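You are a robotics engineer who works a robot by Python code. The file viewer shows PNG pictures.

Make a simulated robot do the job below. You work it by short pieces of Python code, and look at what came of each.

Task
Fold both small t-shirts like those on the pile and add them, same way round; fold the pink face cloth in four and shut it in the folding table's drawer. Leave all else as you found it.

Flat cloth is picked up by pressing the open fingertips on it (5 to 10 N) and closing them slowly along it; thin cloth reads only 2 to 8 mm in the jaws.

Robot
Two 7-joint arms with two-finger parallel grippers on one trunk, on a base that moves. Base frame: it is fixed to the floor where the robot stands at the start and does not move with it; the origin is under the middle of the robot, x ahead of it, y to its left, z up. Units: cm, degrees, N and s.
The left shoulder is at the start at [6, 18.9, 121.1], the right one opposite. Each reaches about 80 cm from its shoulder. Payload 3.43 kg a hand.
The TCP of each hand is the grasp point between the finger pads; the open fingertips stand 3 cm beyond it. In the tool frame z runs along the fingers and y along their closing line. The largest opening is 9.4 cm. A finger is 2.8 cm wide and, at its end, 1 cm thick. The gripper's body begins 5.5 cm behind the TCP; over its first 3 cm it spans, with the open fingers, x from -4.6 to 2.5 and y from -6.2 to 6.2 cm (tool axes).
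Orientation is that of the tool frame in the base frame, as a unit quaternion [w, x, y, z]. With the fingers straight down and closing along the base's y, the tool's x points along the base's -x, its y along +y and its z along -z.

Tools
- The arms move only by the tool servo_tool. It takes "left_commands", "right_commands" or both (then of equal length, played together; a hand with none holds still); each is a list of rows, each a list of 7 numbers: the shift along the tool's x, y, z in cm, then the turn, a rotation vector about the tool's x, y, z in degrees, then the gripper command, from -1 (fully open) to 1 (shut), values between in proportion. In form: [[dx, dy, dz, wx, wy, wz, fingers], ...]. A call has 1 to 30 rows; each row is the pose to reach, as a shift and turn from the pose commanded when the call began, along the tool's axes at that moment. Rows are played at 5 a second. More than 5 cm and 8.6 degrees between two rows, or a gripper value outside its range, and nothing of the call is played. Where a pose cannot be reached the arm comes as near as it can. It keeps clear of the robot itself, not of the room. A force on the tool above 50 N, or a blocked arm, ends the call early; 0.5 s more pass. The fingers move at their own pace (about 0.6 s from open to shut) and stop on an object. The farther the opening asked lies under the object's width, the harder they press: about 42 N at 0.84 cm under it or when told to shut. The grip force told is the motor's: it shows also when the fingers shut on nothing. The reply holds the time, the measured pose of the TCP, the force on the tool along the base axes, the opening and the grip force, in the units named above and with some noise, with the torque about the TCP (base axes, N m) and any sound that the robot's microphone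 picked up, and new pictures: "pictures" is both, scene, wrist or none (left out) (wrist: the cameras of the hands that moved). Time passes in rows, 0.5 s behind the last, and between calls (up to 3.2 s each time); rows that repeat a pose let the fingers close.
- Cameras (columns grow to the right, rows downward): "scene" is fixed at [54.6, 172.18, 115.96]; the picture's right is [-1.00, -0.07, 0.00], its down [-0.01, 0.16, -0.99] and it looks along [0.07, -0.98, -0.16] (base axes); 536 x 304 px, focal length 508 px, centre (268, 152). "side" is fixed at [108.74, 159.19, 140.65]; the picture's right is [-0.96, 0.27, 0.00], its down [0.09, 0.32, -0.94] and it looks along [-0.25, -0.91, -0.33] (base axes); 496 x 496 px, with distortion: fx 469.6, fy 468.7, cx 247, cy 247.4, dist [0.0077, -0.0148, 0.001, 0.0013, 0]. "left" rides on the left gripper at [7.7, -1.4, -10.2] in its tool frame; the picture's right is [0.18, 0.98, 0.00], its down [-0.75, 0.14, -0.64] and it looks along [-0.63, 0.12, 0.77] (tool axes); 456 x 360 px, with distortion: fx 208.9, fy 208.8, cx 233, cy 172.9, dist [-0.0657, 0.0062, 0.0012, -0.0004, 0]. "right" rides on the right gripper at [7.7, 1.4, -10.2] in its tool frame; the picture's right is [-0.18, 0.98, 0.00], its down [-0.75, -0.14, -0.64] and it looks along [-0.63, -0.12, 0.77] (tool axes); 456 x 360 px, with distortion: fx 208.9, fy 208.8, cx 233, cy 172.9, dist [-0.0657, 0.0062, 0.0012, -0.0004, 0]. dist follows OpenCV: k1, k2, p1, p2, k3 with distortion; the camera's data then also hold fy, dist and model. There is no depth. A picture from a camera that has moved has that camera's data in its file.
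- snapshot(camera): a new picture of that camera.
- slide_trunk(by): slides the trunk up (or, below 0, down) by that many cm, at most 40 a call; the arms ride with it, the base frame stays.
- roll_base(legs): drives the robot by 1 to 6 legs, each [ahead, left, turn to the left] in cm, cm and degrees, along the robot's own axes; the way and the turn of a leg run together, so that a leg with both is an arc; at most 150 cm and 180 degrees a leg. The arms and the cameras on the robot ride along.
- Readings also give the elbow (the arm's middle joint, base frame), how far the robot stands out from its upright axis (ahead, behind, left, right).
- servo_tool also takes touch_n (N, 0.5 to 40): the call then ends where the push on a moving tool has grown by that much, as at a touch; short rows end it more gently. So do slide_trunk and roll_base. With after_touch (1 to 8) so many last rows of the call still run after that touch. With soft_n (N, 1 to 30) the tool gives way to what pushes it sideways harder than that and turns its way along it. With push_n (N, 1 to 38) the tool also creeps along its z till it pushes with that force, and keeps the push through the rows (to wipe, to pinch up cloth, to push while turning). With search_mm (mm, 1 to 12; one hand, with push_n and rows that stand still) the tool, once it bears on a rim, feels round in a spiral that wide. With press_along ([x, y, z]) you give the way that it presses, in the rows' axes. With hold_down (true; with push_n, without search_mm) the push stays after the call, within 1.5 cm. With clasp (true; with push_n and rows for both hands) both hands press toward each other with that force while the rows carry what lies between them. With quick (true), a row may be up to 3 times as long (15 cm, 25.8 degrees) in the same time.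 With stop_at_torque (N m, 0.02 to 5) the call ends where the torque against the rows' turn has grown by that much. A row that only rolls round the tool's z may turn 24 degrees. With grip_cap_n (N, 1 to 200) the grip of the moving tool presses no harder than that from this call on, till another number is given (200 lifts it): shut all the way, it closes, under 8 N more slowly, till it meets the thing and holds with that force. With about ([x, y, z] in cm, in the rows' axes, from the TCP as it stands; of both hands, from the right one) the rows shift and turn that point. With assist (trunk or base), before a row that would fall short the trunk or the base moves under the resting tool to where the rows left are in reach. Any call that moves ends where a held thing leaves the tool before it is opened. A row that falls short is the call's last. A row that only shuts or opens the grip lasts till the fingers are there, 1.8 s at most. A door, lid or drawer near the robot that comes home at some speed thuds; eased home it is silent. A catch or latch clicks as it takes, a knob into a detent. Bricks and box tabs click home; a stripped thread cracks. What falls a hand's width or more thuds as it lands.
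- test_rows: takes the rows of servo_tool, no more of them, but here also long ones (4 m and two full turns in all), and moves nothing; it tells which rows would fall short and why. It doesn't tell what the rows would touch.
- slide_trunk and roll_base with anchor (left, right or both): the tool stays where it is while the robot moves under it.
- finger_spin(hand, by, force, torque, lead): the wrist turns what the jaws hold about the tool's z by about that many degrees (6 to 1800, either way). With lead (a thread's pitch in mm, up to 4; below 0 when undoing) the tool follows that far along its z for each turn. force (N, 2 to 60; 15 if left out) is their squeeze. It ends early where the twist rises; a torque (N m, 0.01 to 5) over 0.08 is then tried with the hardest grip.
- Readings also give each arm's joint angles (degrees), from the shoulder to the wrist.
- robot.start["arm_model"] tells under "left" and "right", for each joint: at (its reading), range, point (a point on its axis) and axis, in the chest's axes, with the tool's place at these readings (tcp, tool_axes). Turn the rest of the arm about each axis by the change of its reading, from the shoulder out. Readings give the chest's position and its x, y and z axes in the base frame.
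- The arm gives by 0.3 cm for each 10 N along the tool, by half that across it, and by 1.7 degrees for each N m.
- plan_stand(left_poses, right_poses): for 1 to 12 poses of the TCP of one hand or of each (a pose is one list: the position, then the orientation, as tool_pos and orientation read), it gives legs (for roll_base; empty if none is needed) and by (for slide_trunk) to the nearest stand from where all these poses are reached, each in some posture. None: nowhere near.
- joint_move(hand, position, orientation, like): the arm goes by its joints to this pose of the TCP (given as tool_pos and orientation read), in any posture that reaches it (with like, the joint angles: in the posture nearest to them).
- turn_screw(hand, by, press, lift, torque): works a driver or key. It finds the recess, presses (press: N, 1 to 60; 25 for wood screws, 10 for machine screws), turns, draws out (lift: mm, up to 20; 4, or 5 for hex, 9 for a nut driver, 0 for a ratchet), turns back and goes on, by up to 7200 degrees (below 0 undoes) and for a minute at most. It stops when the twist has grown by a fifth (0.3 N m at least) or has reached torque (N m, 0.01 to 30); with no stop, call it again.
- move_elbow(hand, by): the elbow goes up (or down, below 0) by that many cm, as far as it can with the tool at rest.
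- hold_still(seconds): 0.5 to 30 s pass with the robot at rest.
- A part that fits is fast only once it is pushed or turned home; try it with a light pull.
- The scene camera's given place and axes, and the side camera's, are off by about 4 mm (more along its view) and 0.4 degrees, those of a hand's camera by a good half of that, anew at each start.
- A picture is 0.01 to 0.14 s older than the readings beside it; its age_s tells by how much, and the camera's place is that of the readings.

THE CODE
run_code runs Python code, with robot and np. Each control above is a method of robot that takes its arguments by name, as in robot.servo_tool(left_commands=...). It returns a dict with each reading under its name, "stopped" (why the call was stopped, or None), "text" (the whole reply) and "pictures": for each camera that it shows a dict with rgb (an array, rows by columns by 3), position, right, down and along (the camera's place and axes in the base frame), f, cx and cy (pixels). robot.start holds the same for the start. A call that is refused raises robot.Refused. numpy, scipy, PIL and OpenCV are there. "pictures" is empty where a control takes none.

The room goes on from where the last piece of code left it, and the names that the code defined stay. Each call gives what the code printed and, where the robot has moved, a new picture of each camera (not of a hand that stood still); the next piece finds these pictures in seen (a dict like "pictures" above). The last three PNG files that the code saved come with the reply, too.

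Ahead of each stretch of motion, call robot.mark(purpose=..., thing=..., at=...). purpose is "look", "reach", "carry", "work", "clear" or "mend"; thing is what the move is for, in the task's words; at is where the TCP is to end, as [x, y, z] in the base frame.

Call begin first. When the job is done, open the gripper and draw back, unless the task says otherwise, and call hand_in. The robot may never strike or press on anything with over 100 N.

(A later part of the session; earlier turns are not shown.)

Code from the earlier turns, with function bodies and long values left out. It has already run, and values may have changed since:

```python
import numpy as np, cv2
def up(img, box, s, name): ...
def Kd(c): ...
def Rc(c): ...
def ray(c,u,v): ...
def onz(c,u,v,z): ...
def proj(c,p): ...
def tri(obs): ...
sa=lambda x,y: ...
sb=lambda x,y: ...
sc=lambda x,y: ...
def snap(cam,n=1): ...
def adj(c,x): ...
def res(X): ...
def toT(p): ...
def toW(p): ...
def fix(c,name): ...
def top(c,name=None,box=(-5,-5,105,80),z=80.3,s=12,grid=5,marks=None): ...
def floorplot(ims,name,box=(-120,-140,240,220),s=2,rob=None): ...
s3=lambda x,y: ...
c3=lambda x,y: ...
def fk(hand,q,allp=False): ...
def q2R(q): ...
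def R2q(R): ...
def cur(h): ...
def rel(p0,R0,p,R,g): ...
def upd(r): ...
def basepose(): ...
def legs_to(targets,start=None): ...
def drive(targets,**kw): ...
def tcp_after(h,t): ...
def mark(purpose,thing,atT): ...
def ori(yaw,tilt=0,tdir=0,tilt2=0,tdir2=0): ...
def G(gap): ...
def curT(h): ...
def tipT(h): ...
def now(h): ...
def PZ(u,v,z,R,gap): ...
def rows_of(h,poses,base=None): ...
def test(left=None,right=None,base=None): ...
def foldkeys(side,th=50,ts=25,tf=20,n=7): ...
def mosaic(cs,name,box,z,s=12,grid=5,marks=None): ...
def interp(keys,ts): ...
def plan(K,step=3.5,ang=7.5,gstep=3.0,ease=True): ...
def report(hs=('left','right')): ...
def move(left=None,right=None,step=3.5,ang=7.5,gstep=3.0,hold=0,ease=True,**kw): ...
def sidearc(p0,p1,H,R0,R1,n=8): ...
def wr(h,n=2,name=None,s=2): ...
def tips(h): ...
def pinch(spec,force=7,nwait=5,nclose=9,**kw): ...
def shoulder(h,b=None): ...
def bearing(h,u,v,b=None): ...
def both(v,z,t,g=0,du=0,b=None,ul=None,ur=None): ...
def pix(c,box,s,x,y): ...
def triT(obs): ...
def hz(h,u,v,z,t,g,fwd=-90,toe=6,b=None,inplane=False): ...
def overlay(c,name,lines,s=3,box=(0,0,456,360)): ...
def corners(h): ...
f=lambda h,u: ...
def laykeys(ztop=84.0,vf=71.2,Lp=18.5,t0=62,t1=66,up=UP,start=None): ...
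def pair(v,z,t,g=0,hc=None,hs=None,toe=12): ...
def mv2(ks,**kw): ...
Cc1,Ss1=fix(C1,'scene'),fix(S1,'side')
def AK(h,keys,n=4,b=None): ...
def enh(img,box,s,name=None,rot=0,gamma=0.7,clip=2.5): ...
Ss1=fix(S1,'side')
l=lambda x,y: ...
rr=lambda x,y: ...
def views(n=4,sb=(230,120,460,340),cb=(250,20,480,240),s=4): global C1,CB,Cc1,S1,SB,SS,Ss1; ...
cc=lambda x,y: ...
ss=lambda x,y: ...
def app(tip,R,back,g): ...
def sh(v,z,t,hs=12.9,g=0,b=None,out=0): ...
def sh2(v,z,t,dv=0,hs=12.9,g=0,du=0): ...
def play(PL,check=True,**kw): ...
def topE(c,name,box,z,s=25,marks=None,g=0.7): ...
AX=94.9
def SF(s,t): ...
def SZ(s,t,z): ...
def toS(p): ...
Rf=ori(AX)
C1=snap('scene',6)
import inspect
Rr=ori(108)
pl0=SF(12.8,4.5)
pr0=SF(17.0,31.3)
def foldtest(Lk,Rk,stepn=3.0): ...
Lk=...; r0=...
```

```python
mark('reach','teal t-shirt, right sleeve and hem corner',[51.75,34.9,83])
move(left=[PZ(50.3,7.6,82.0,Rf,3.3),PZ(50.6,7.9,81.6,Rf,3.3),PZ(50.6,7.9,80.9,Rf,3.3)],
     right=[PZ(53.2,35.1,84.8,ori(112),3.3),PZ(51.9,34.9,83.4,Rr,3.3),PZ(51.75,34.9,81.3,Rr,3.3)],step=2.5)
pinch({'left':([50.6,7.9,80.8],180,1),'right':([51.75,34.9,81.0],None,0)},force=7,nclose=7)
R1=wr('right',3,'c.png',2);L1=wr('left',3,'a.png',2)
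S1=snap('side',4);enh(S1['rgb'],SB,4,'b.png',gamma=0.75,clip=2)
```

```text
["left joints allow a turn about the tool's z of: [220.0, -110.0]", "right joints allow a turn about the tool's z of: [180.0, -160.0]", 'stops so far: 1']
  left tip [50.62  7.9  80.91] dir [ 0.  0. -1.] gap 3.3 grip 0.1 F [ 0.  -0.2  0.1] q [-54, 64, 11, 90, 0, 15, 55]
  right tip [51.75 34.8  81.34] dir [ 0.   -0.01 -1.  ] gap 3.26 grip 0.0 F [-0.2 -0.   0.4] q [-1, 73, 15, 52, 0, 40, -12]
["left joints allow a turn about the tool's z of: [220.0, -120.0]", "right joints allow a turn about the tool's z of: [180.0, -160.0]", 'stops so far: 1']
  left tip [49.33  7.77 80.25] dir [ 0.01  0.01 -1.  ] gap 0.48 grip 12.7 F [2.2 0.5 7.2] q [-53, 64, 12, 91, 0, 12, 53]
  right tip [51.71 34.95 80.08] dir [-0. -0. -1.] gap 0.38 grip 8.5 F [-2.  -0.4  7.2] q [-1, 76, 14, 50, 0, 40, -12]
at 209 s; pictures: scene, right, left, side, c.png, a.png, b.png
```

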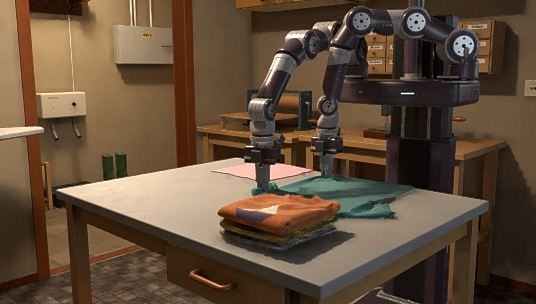

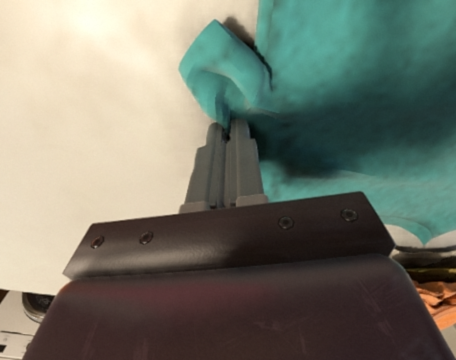

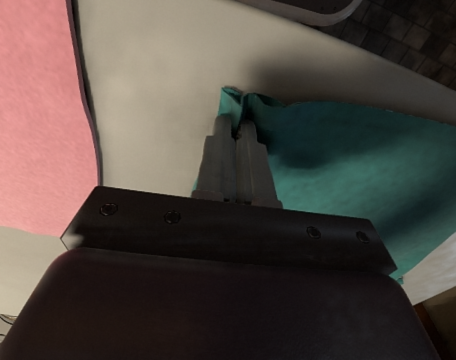

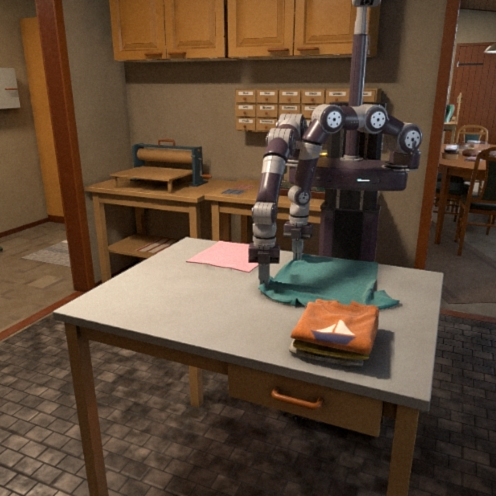

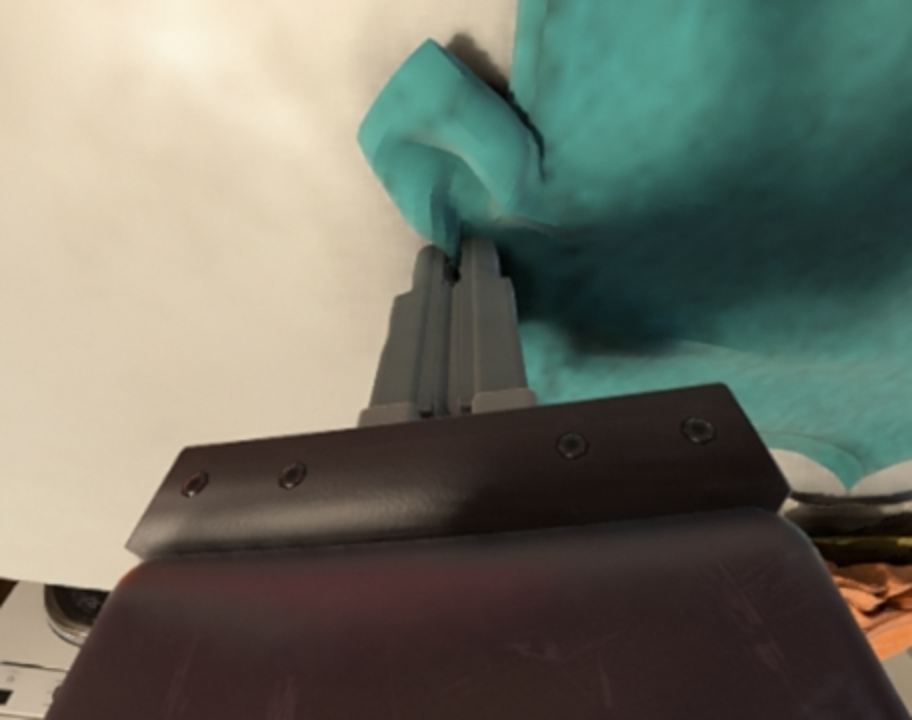

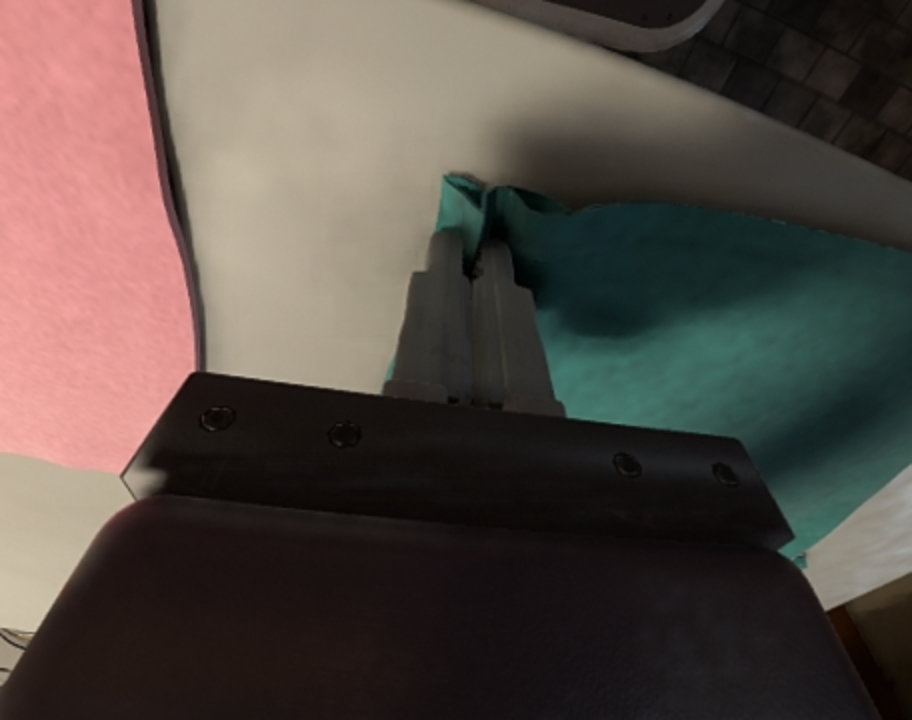

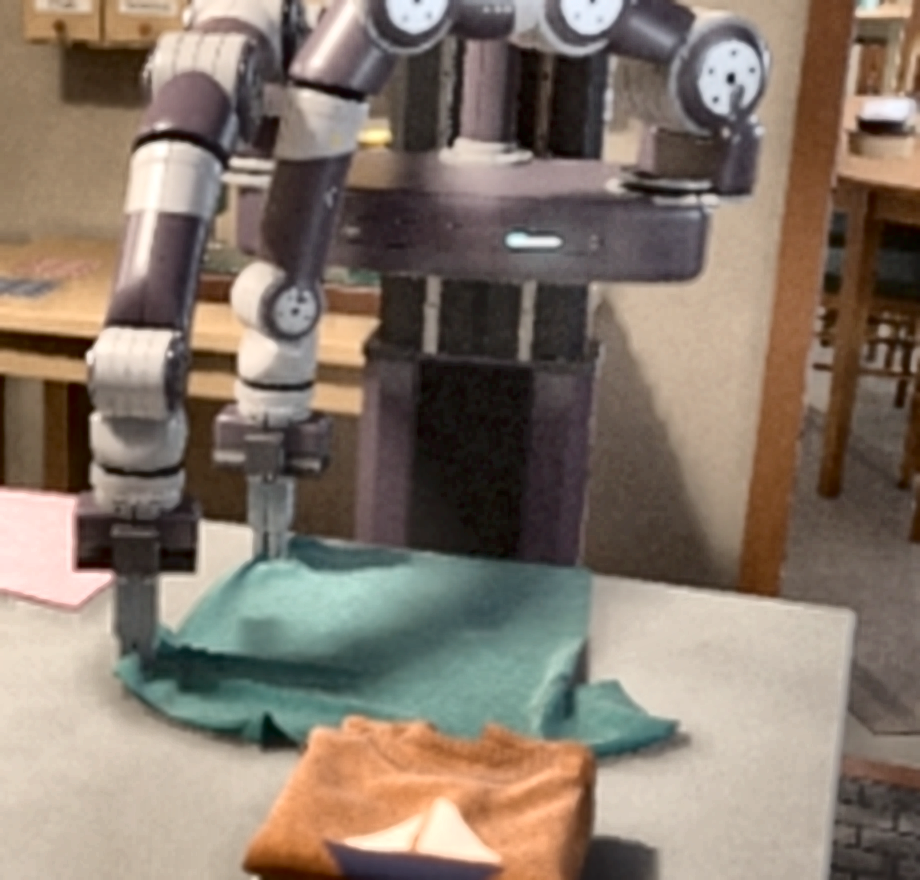

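```python
l0=now('left')[0];r0=now('right')[0];print(toS(l0[:2]),toS(r0[:2]))
Rl1=ori(AX,45,AX-90);Rr1=ori(82,30,AX-90,25,AX)
l1=np.array(SZ(6.2,4.5,82.0));r1=np.array(SZ(2.4,31.2,83.0))
mark('work','teal t-shirt, fold right side over',r1)
move(left=sidearc(l0,l1,2.8,Rf,Rl1),right=sidearc(r0,r1,7.0,Rr,Rr1),step=2.2)
R1=wr('right',3,'c.png',2);L1=wr('left',3)
views()
mosaic([Ss1,L1,R1],'a.png',(22,-3,58,50),81,s=11,grid=5,marks=[SF(8.8,t) for t in (0,10,20,30,40)])
```

```text
[12.90788169  4.48604337] [17.60731441 31.36203091]
["left joints allow a turn about the tool's z of: [90.0, -120.0]", "right joints allow a turn about the tool's z of: [70.0, -260.0]", 'stops so far: 1']
  left tip [42.48  7.23 81.72] dir [ 0.7   0.05 -0.71] gap 0.45 grip 11.1 F [-0.9 -0.3  0.7] q [-20, 28, 90, 56, 104, 43, -82]
  right tip [36.43 33.55 82.67] dir [ 0.48  0.4  -0.78] gap 0.38 grip 8.4 F [-0.4 -0.1  0.3] q [-34, 96, -20, 68, -54, 50, 94]
at 216 s; pictures: scene, right, left, side, c.png, b.png, a.png
```

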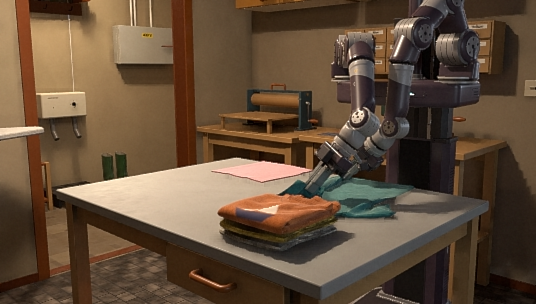

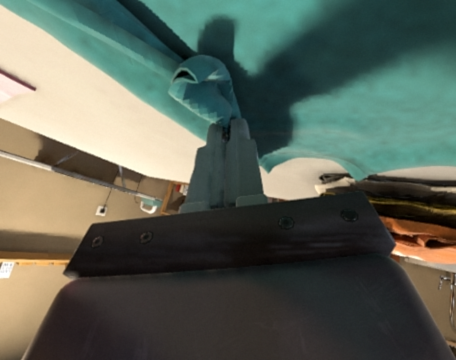

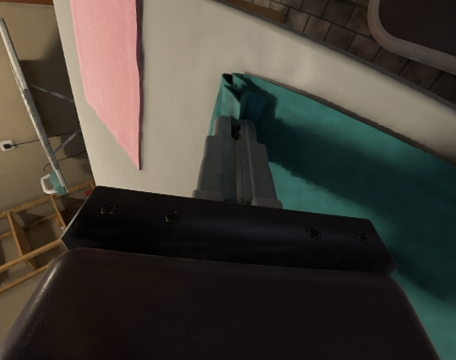

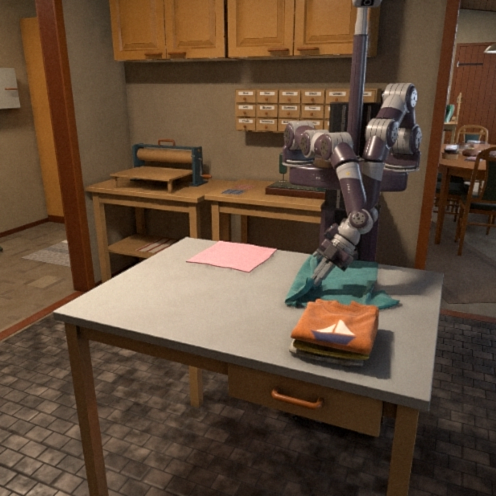

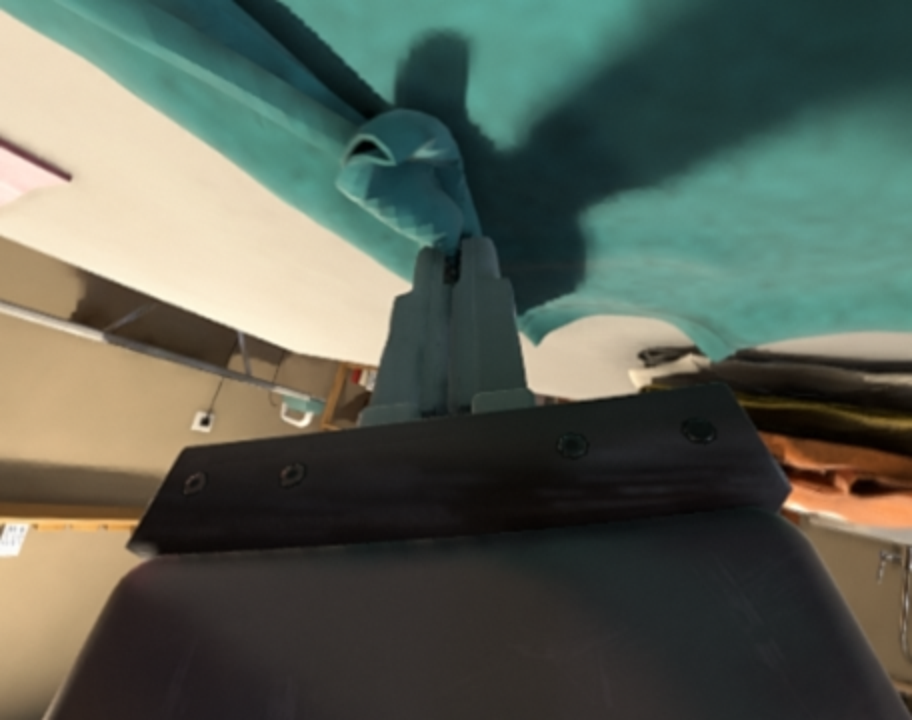

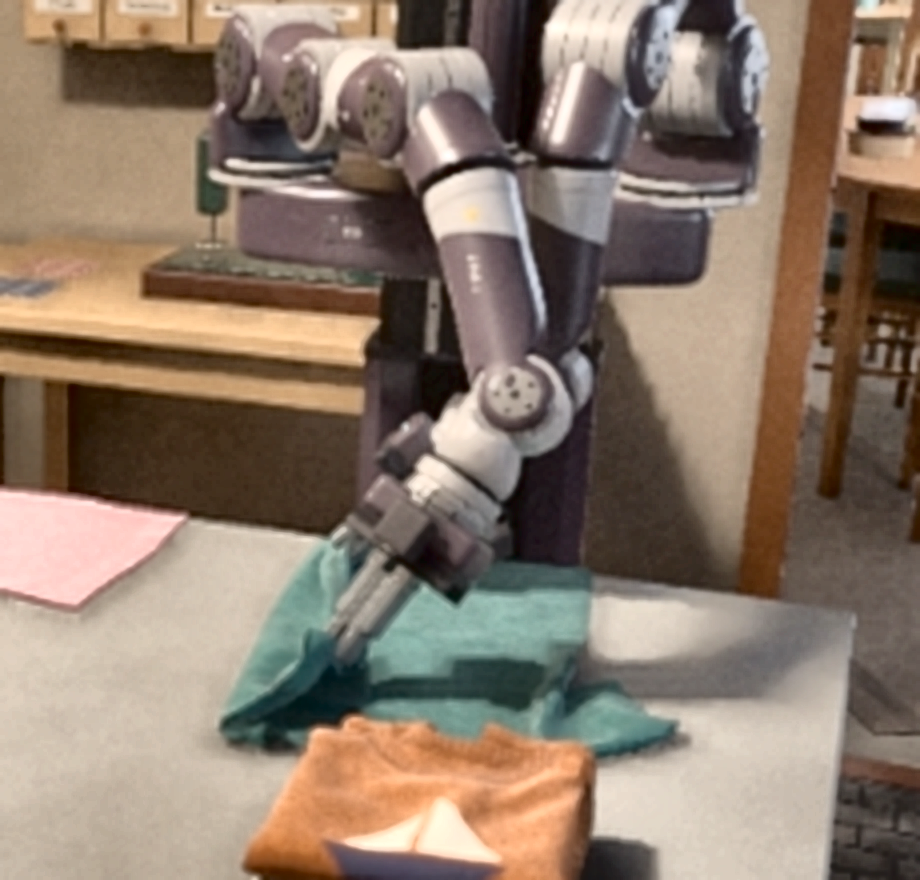

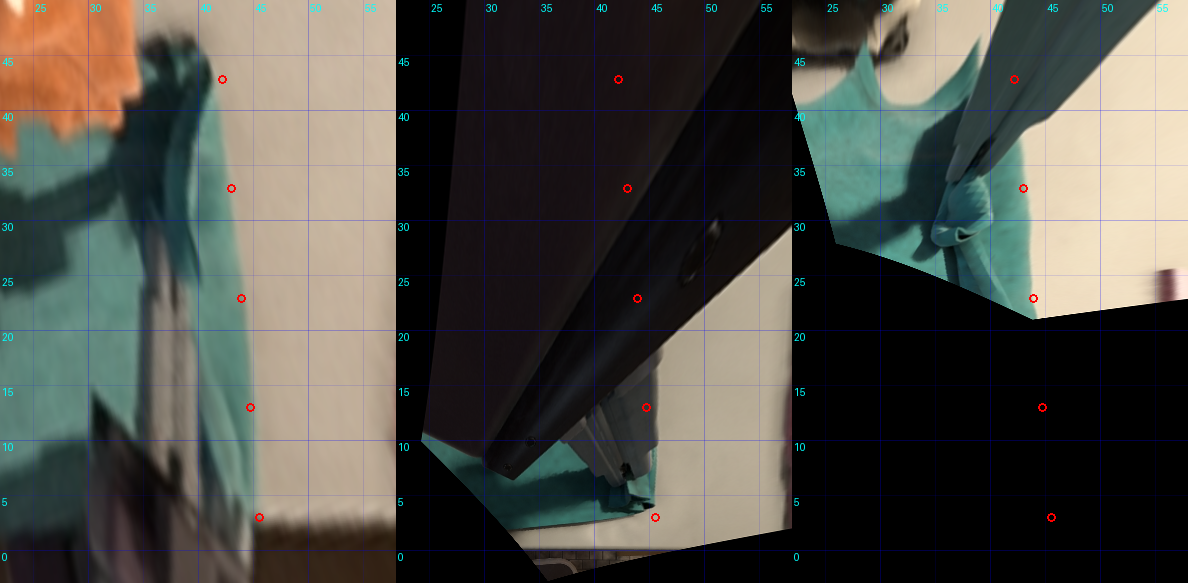

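```python
mark('clear','teal t-shirt, right flap',SZ(-4,31,88))
Lk=[PZ(*SZ(5.9,4.5,82.6),Rl1,2.4),PZ(*SZ(3.2,4.5,82.4),ori(AX,32,AX-90),2.4),PZ(*SZ(-0.5,4.5,82.3),ori(AX,20,AX-90),2.4),PZ(*SZ(-4,5,85),ori(AX,12,AX-90),2.6),PZ(*SZ(-12,8,90),ori(AX+3,0,AX-90),3.3)]
Rk=[PZ(*SZ(2.1,31.2,83.5),Rr1,2.6),PZ(*SZ(0,31.2,83.1),ori(84,22,AX-90,18,AX),2.6),PZ(*SZ(-3.5,31.2,82.7),ori(88,10,AX-90,10,AX),2.6),PZ(*SZ(-5.5,31,85),ori(92,4,AX-90,4,AX),2.6),PZ(*SZ(-3,30.5,90),ori(AX),3.3)]
move(left=Lk,right=Rk,step=2.5)
R1=wr('right',3,'c.png',2);L1=wr('left',3)
views()
mosaic([Ss1,L1,R1],'a.png',(8,-3,50,50),81,s=10,grid=5,marks=[SF(8.8,t) for t in (0,10,20,30,40)])
```

```text
["left joints allow a turn about the tool's z of: [350.0, -310.0]", "right joints allow a turn about the tool's z of: [150.0, -190.0]", 'stops so far: 1']
  left tip [24.25  9.14 90.01] dir [-0.  0. -1.] gap 3.33 grip 0.1 F [ 0.3 -0.   0.1] q [-15, 38, 18, 124, 78, 0, -59]
  right tip [31.41 32.19 90.01] dir [-0.  0. -1.] gap 3.17 grip 0.0 F [-0.3 -0.3  0.1] q [-23, 86, -27, 71, 0, 50, 23]
at 220 s; pictures: scene, right, left, side, c.png, b.png, a.png
```

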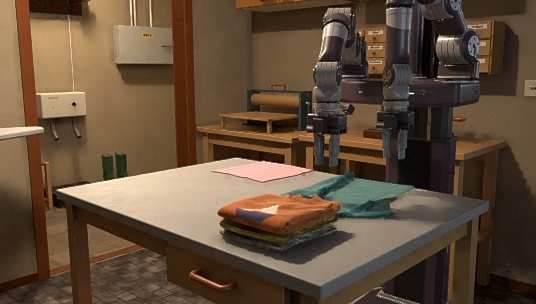

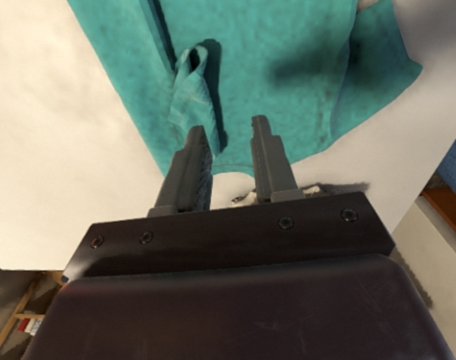

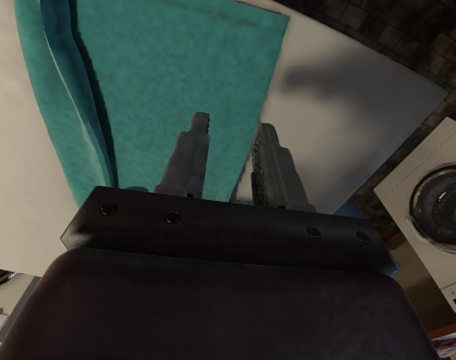

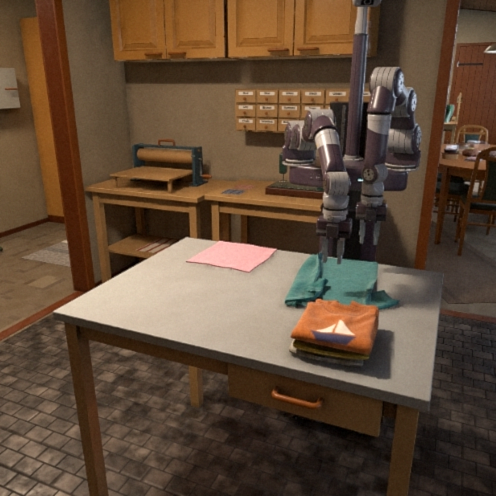

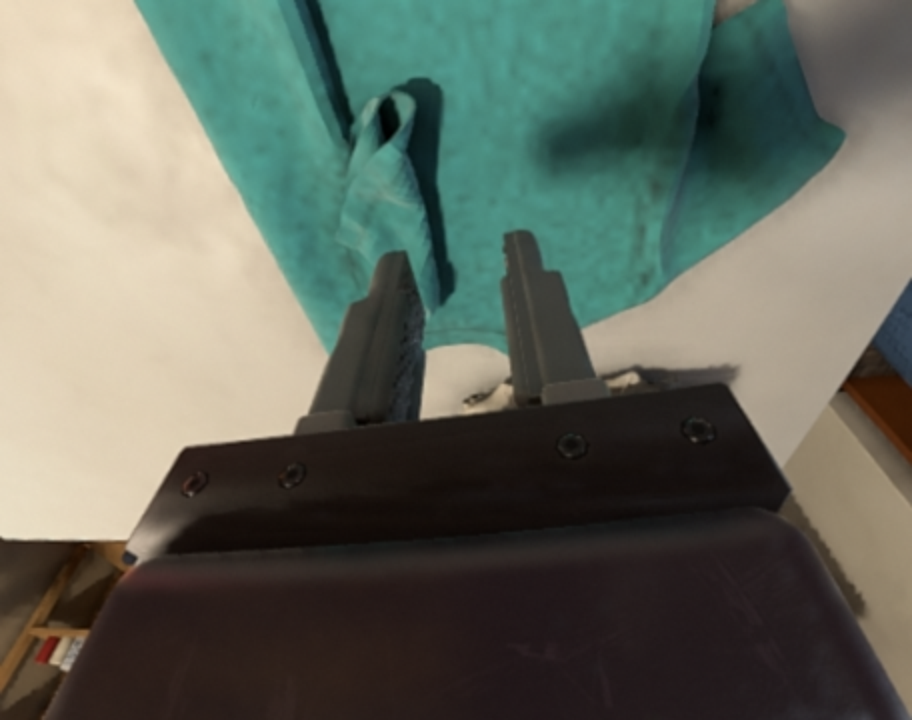

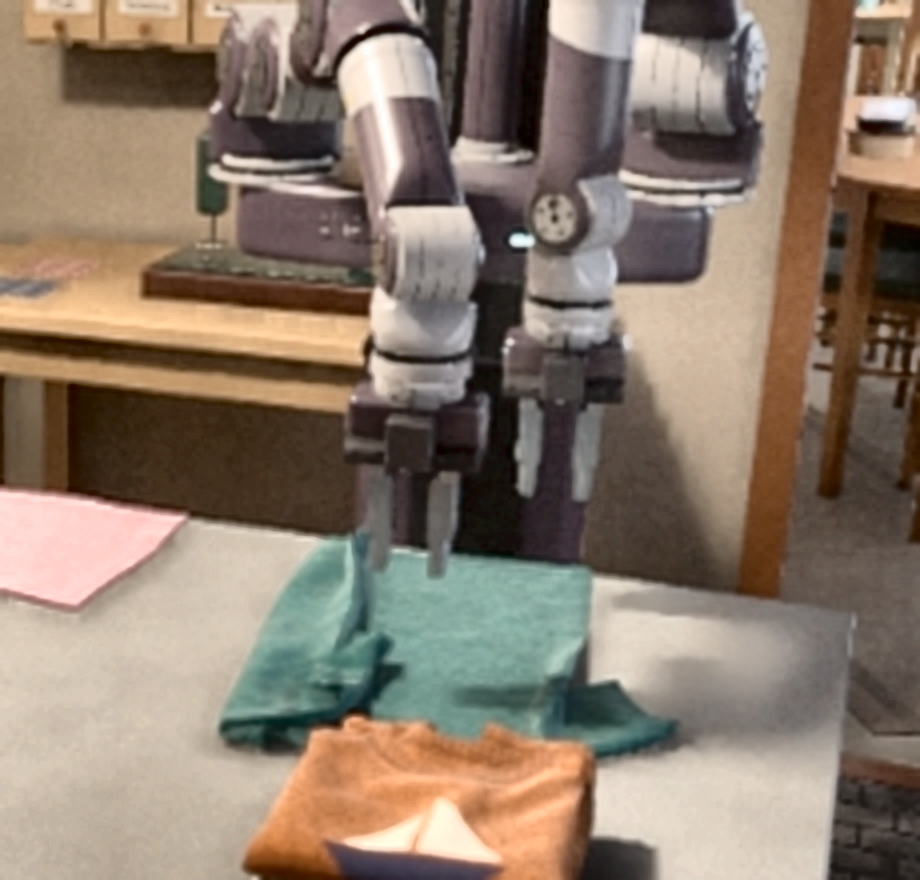

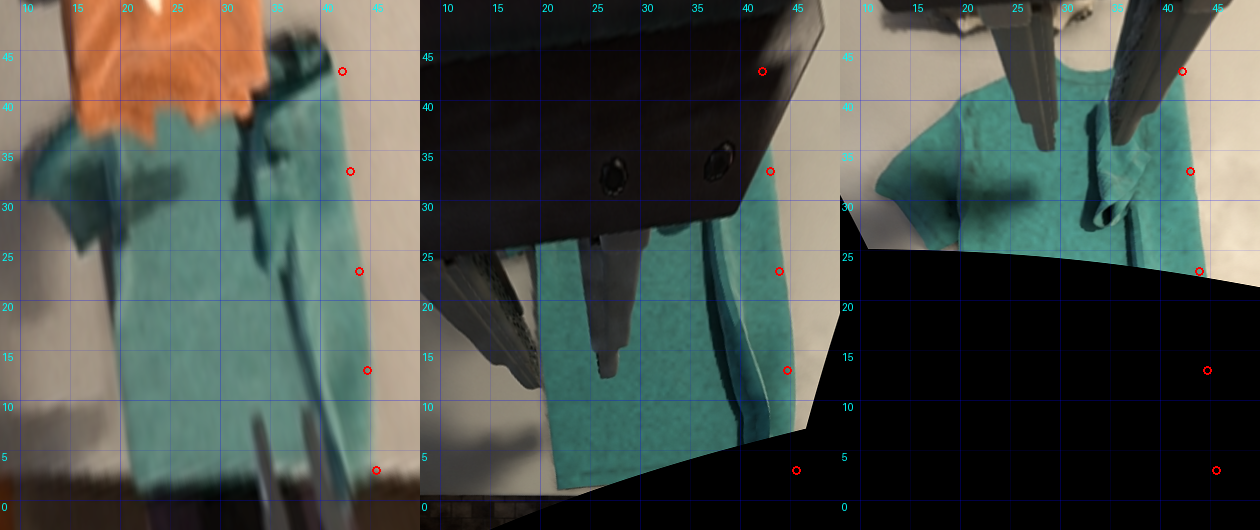

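```python
enh(L1['rgb'],(0,0,230,220),4,'a.png',gamma=0.6,clip=3)
enh(R1['rgb'],(130,0,270,190),6,'c.png',gamma=0.8,clip=3)
enh(C1['rgb'],(270,155,430,235),7,'b.png',gamma=0.65,clip=3)
```

```text
at 220 s; pictures: a.png, c.png, b.png
```

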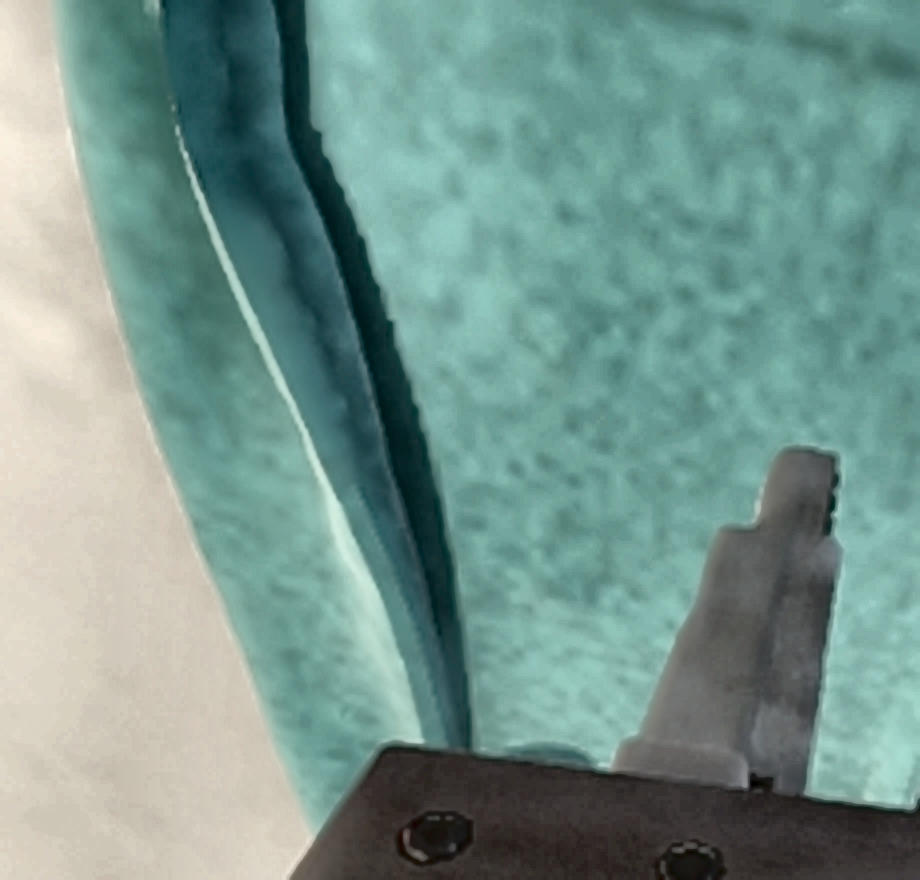

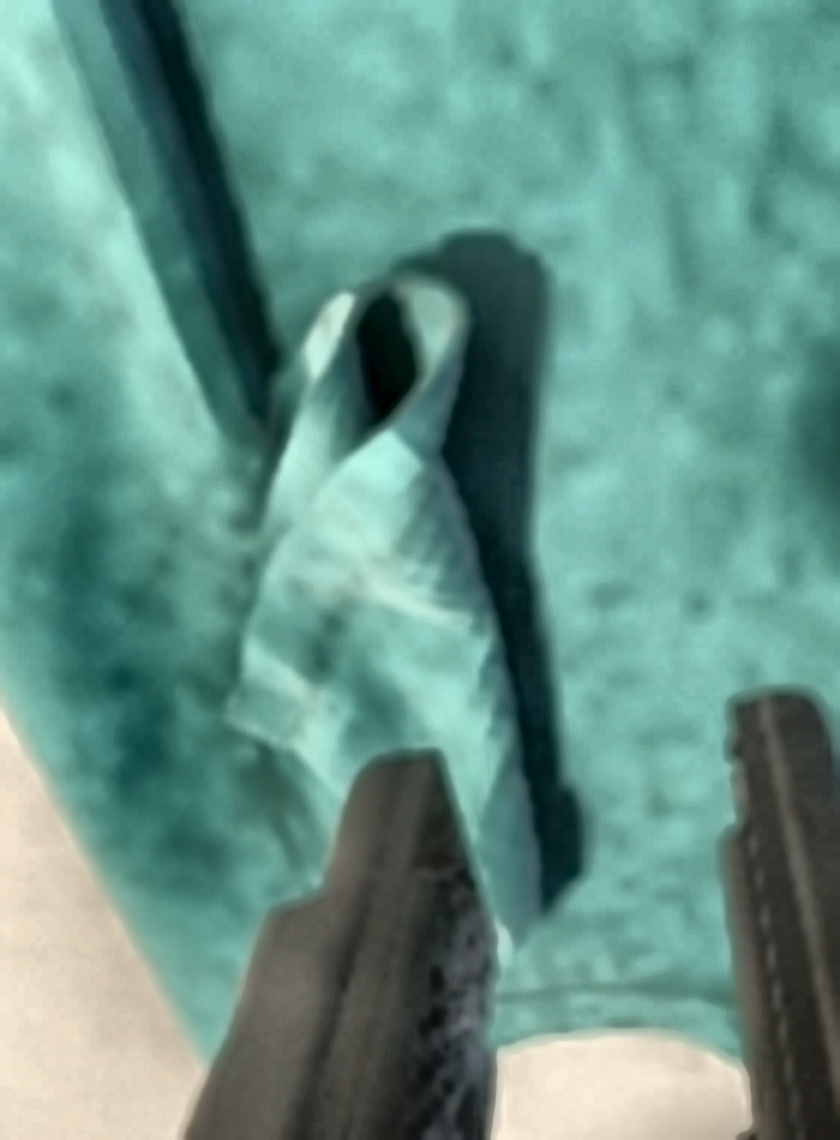

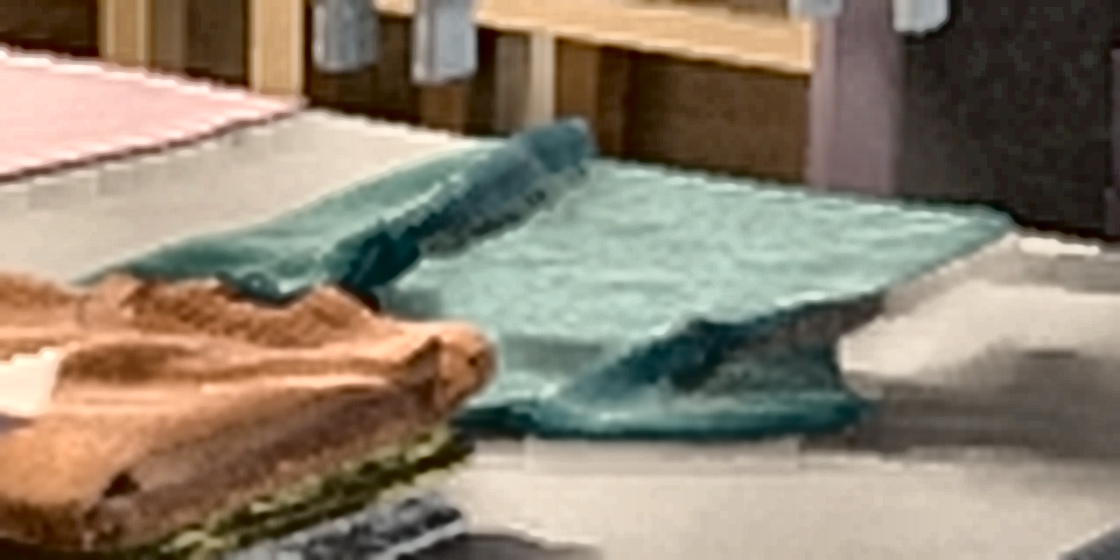

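```python
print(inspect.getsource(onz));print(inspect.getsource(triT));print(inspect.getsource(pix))
def rp(x,y): return (130+x/6,y/6)
for nm,p in dict(corner=(232,718),cuffmid=(285,545),loop=(400,285),hingeA=(445,460),hingeB=(515,700),hingeC=(520,940),seam=(335,820),armpit=(255,440)).items():
    print(nm,[np.round(toT(onz(R1,rp(*p),z)),1)[:2] for z in (81.2,82,83)])
enh(S1['rgb'],(275,245,345,315),13,'b.png',gamma=0.75,clip=3)
```

```text
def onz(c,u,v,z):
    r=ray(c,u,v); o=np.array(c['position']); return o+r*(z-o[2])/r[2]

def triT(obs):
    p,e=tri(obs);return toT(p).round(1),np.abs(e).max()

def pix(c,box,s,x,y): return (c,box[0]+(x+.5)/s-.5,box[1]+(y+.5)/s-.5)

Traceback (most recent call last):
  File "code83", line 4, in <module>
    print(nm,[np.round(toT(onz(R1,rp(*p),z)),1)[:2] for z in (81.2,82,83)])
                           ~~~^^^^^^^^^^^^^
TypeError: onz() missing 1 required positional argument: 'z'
at 220 s; pictures: none, as the robot has not moved
```

```python
for nm,p in dict(corner=(232,718),cuffmid=(285,545),loop=(400,285),hingeA=(445,460),hingeB=(515,700),hingeC=(520,940),seam=(335,820),armpit=(255,440)).items():
    print(nm,[np.round(toT(onz(R1,*rp(*p),z)),1)[:2] for z in (81.2,82,83)])
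enh(S1['rgb'],(275,245,345,315),13,'b.png',gamma=0.75,clip=3)
print(toT(R1['position']))
```

```text
corner [array([38.9, 34.3]), array([38.6, 33.9]), array([38.2, 33.5])]
cuffmid [array([37. , 31.2]), array([36.8, 31. ]), array([36.5, 30.6])]
loop [array([34.2, 27.4]), array([34.1, 27.3]), array([33.9, 27.2])]
hingeA [array([34. , 30.1]), array([33.9, 29.9]), array([33.7, 29.6])]
hingeB [array([33.5, 34.5]), array([33.4, 34.1]), array([33.2, 33.7])]
hingeC [array([34.2, 40. ]), array([34.1, 39.4]), array([33.9, 38.7])]
seam [array([37.5, 36.7]), array([37.2, 36.2]), array([36.9, 35.7])]
armpit [array([37.1, 29.4]), array([36.8, 29.2]), array([36.6, 29. ])]
[ 30.66747014  24.49167302 103.17      ]
at 220 s; pictures: b.png
```

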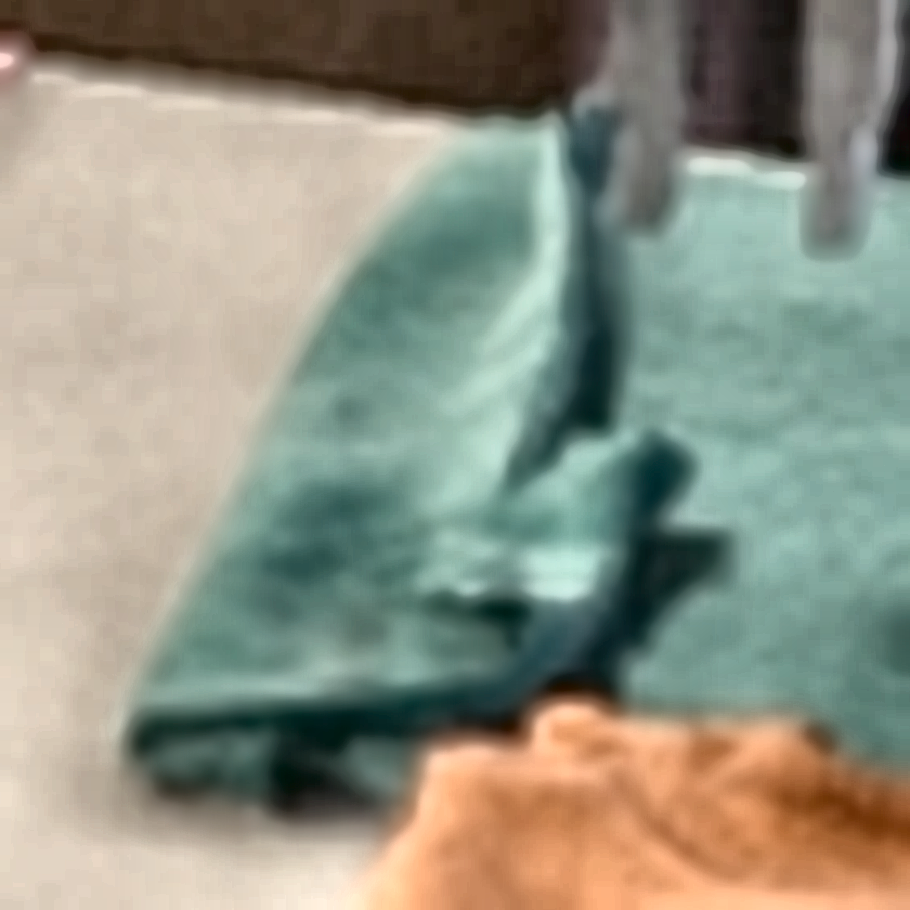

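```python
bx=(275,245,345,315)
print('corner',triT([pix(Ss1,bx,13,420,582),(R1,*rp(232,718))]))
print('loop',triT([pix(Ss1,bx,13,650,432),(R1,*rp(400,285))]))
print('hingeB',triT([pix(Ss1,bx,13,615,590),(R1,*rp(490,720))]))
bc=(270,155,430,235)
print('crest hem',triT([pix(Ss1,bx,13,555,115),pix(Cc1,bc,7,540,122)]),triT([pix(Ss1,bx,13,605,105),pix(Cc1,bc,7,585,122)]))
for p in ((165,20),(180,135),(250,300),(330,490)): print('crest',[np.round(toT(onz(L1,p[0]/4,p[1]/4,z)),1)[:2] for z in (81.2,82,83)])
for p in ((280,20),(290,135),(350,300),(400,490)): print('lip',[np.round(toT(onz(L1,p[0]/4,p[1]/4,z)),1)[:2] for z in (81.2,82,83)])
for p in ((55,20),(75,160),(130,350),(220,600)): print('edge',[np.round(toT(onz(L1,p[0]/4,p[1]/4,z)),1)[:2] for z in (81.2,)])
```

```text
corner (array([38. , 34. , 81.5]), np.float64(5.9))
loop (array([33.9, 27.2, 83. ]), np.float64(0.9))
hingeB (array([33.3, 34.3, 82.1]), np.float64(5.2))
crest hem (array([41.8,  6.4, 83.1]), np.float64(0.1)) (array([41. ,  4.1, 82.8]), np.float64(0.3))
crest [array([42.7,  6.6]), array([42.1,  6.4]), array([41.4,  6.2])]
crest [array([42.7,  8.9]), array([42.2,  8.7]), array([41.4,  8.3])]
crest [array([41.6, 12.5]), array([41. , 12.1]), array([40.4, 11.6])]
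crest [array([40.1, 17.7]), array([39.6, 17.1]), array([39. , 16.4])]
lip [array([40.1,  5.9]), array([39.7,  5.8]), array([39. ,  5.6])]
lip [array([40.1,  8.2]), array([39.6,  8. ]), array([39. ,  7.7])]
lip [array([39. , 11.8]), array([38.5, 11.4]), array([38. , 10.9])]
lip [array([38. , 17.1]), array([37.6, 16.5]), array([37.1, 15.8])]
edge [array([45.2,  7.2])]
edge [array([45.4, 10.2])]
edge [array([45.1, 14.9])]
edge [array([44.2, 23.2])]
at 220 s; pictures: none, as the robot has not moved
```

```python
mark('reach','teal t-shirt, doubled sleeve corner',[37.65,34,85])
move(left=[PZ(17,16,90,ori(AX+15),3.3),PZ(12.5,24,88,ori(AX+35),3.3)],
     right=[PZ(35.5,33.6,86.5,Rf,3.3),PZ(37.5,34,83.8,Rf,3.3),PZ(37.65,34,81.8,Rf,3.3)],step=3)
R1=wr('right',3,'c.png',2);L1=wr('left',3,'a.png',2)
```

```text
["left joints allow a turn about the tool's z of: [200.0, -140.0]", "right joints allow a turn about the tool's z of: [150.0, -180.0]", 'stops so far: 1']
  left tip [12.52 23.95 87.94] dir [-0. -0. -1.] gap 3.33 grip 0.0 F [0.  0.1 0.2] q [4, 68, -16, 105, 0, 24, 31]
  right tip [37.5  34.04 83.79] dir [-0.  0. -1.] gap 3.17 grip 0.1 F [-0.3 -0.3  0.3] q [-16, 92, -24, 67, 0, 44, 16]
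at 223 s; pictures: scene, right, left, side, c.png, a.png
```

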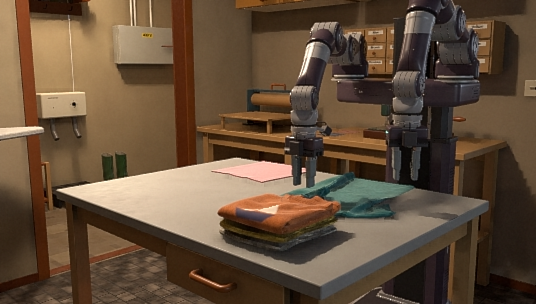

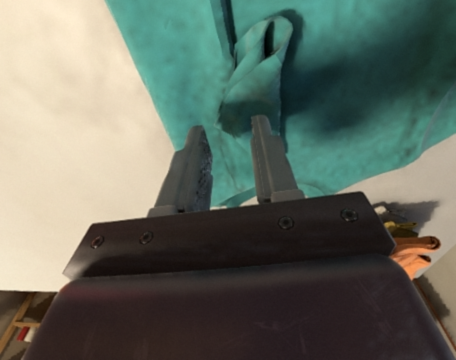

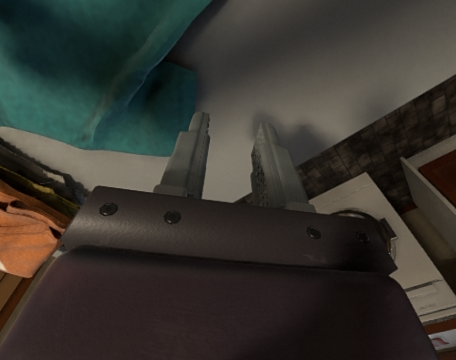

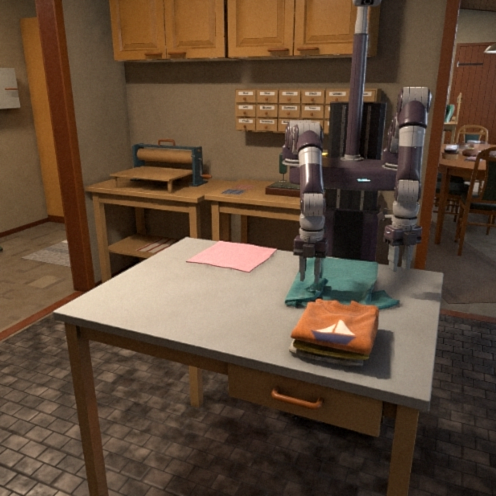

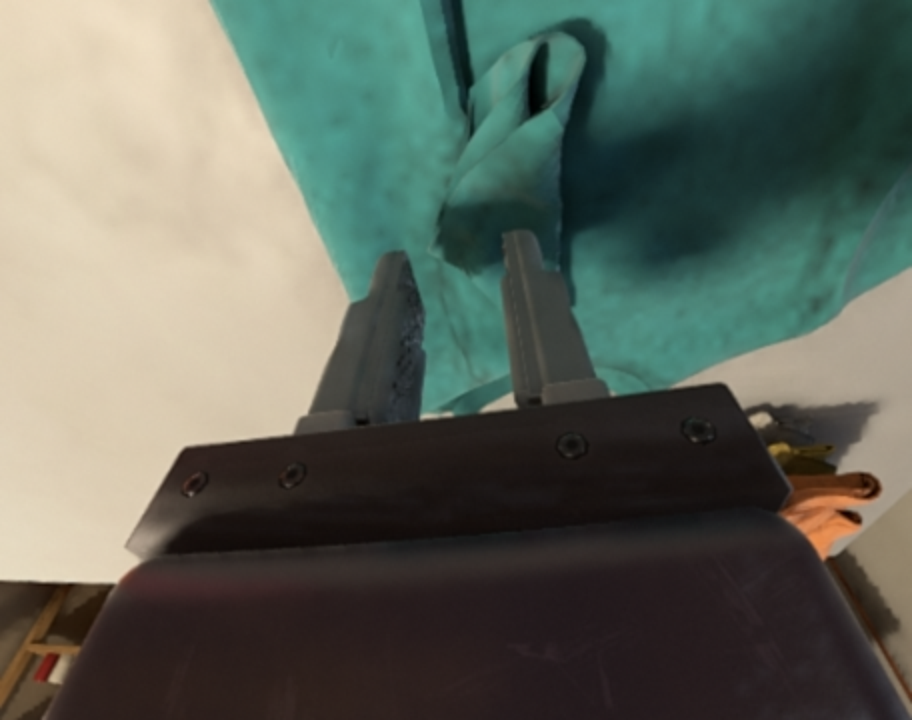

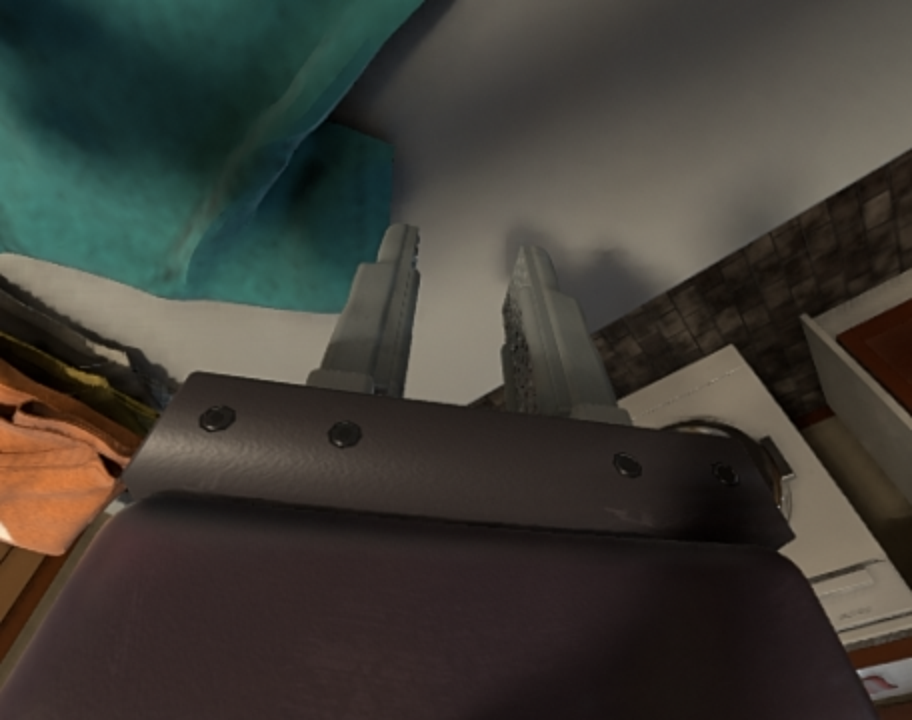

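```python
print('corner',[np.round(toT(onz(R1,430/2,248/2,z)),1) for z in (81.2,81.6,82)])
move(right=[PZ(37.6,34.1,81.3,Rf,3.3)],step=2.5)
pinch({'right':([37.6,34.1,81.1],185,1)},force=3,nwait=3,nclose=7)
p0=now('right')[0]
mark('work','teal t-shirt, lay the sleeve out flat',[30,33,85])
move(right=[PZ(p0[0]-0.5,p0[1],82.8,ori(AX,5,AX-90,4,AX),0),PZ(p0[0]-2.6,p0[1]-0.3,84.2,ori(AX,14,AX-90,12,AX),0)],step=2.2)
R1=wr('right',3,'c.png',2);views();enh(S1['rgb'],(275,245,345,315),13,'b.png',gamma=0.75,clip=3)
```

```text
corner [array([38.9, 34.2, 81.2]), array([38.9, 34. , 81.6]), array([38.8, 33.8, 82. ])]
["right joints allow a turn about the tool's z of: [150.0, -180.0]", 'stops so far: 1']
  right tip [37.65 34.02 81.26] dir [ 0.   -0.01 -1.  ] gap 3.17 grip 0.2 F [-0.2 -0.3  0.1] q [-16, 96, -23, 62, 0, 45, 16]
["right joints allow a turn about the tool's z of: [150.0, -190.0]", 'stops so far: 1']
  right tip [36.15 33.99 80.33] dir [ 0.   -0.01 -1.  ] gap 0.26 grip 42.2 F [0.7 0.3 2.8] q [-18, 99, -22, 56, 0, 47, 18]
["right joints allow a turn about the tool's z of: [120.0, -220.0]", 'stops so far: 1']
  right tip [33.57 33.7  84.15] dir [ 0.22  0.23 -0.95] gap 0.26 grip 41.6 F [-0.  -0.3  0.1] q [-28, 91, -23, 70, -28, 41, 50]
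at 227 s; pictures: scene, right, side, c.png, a.png, b.png
```

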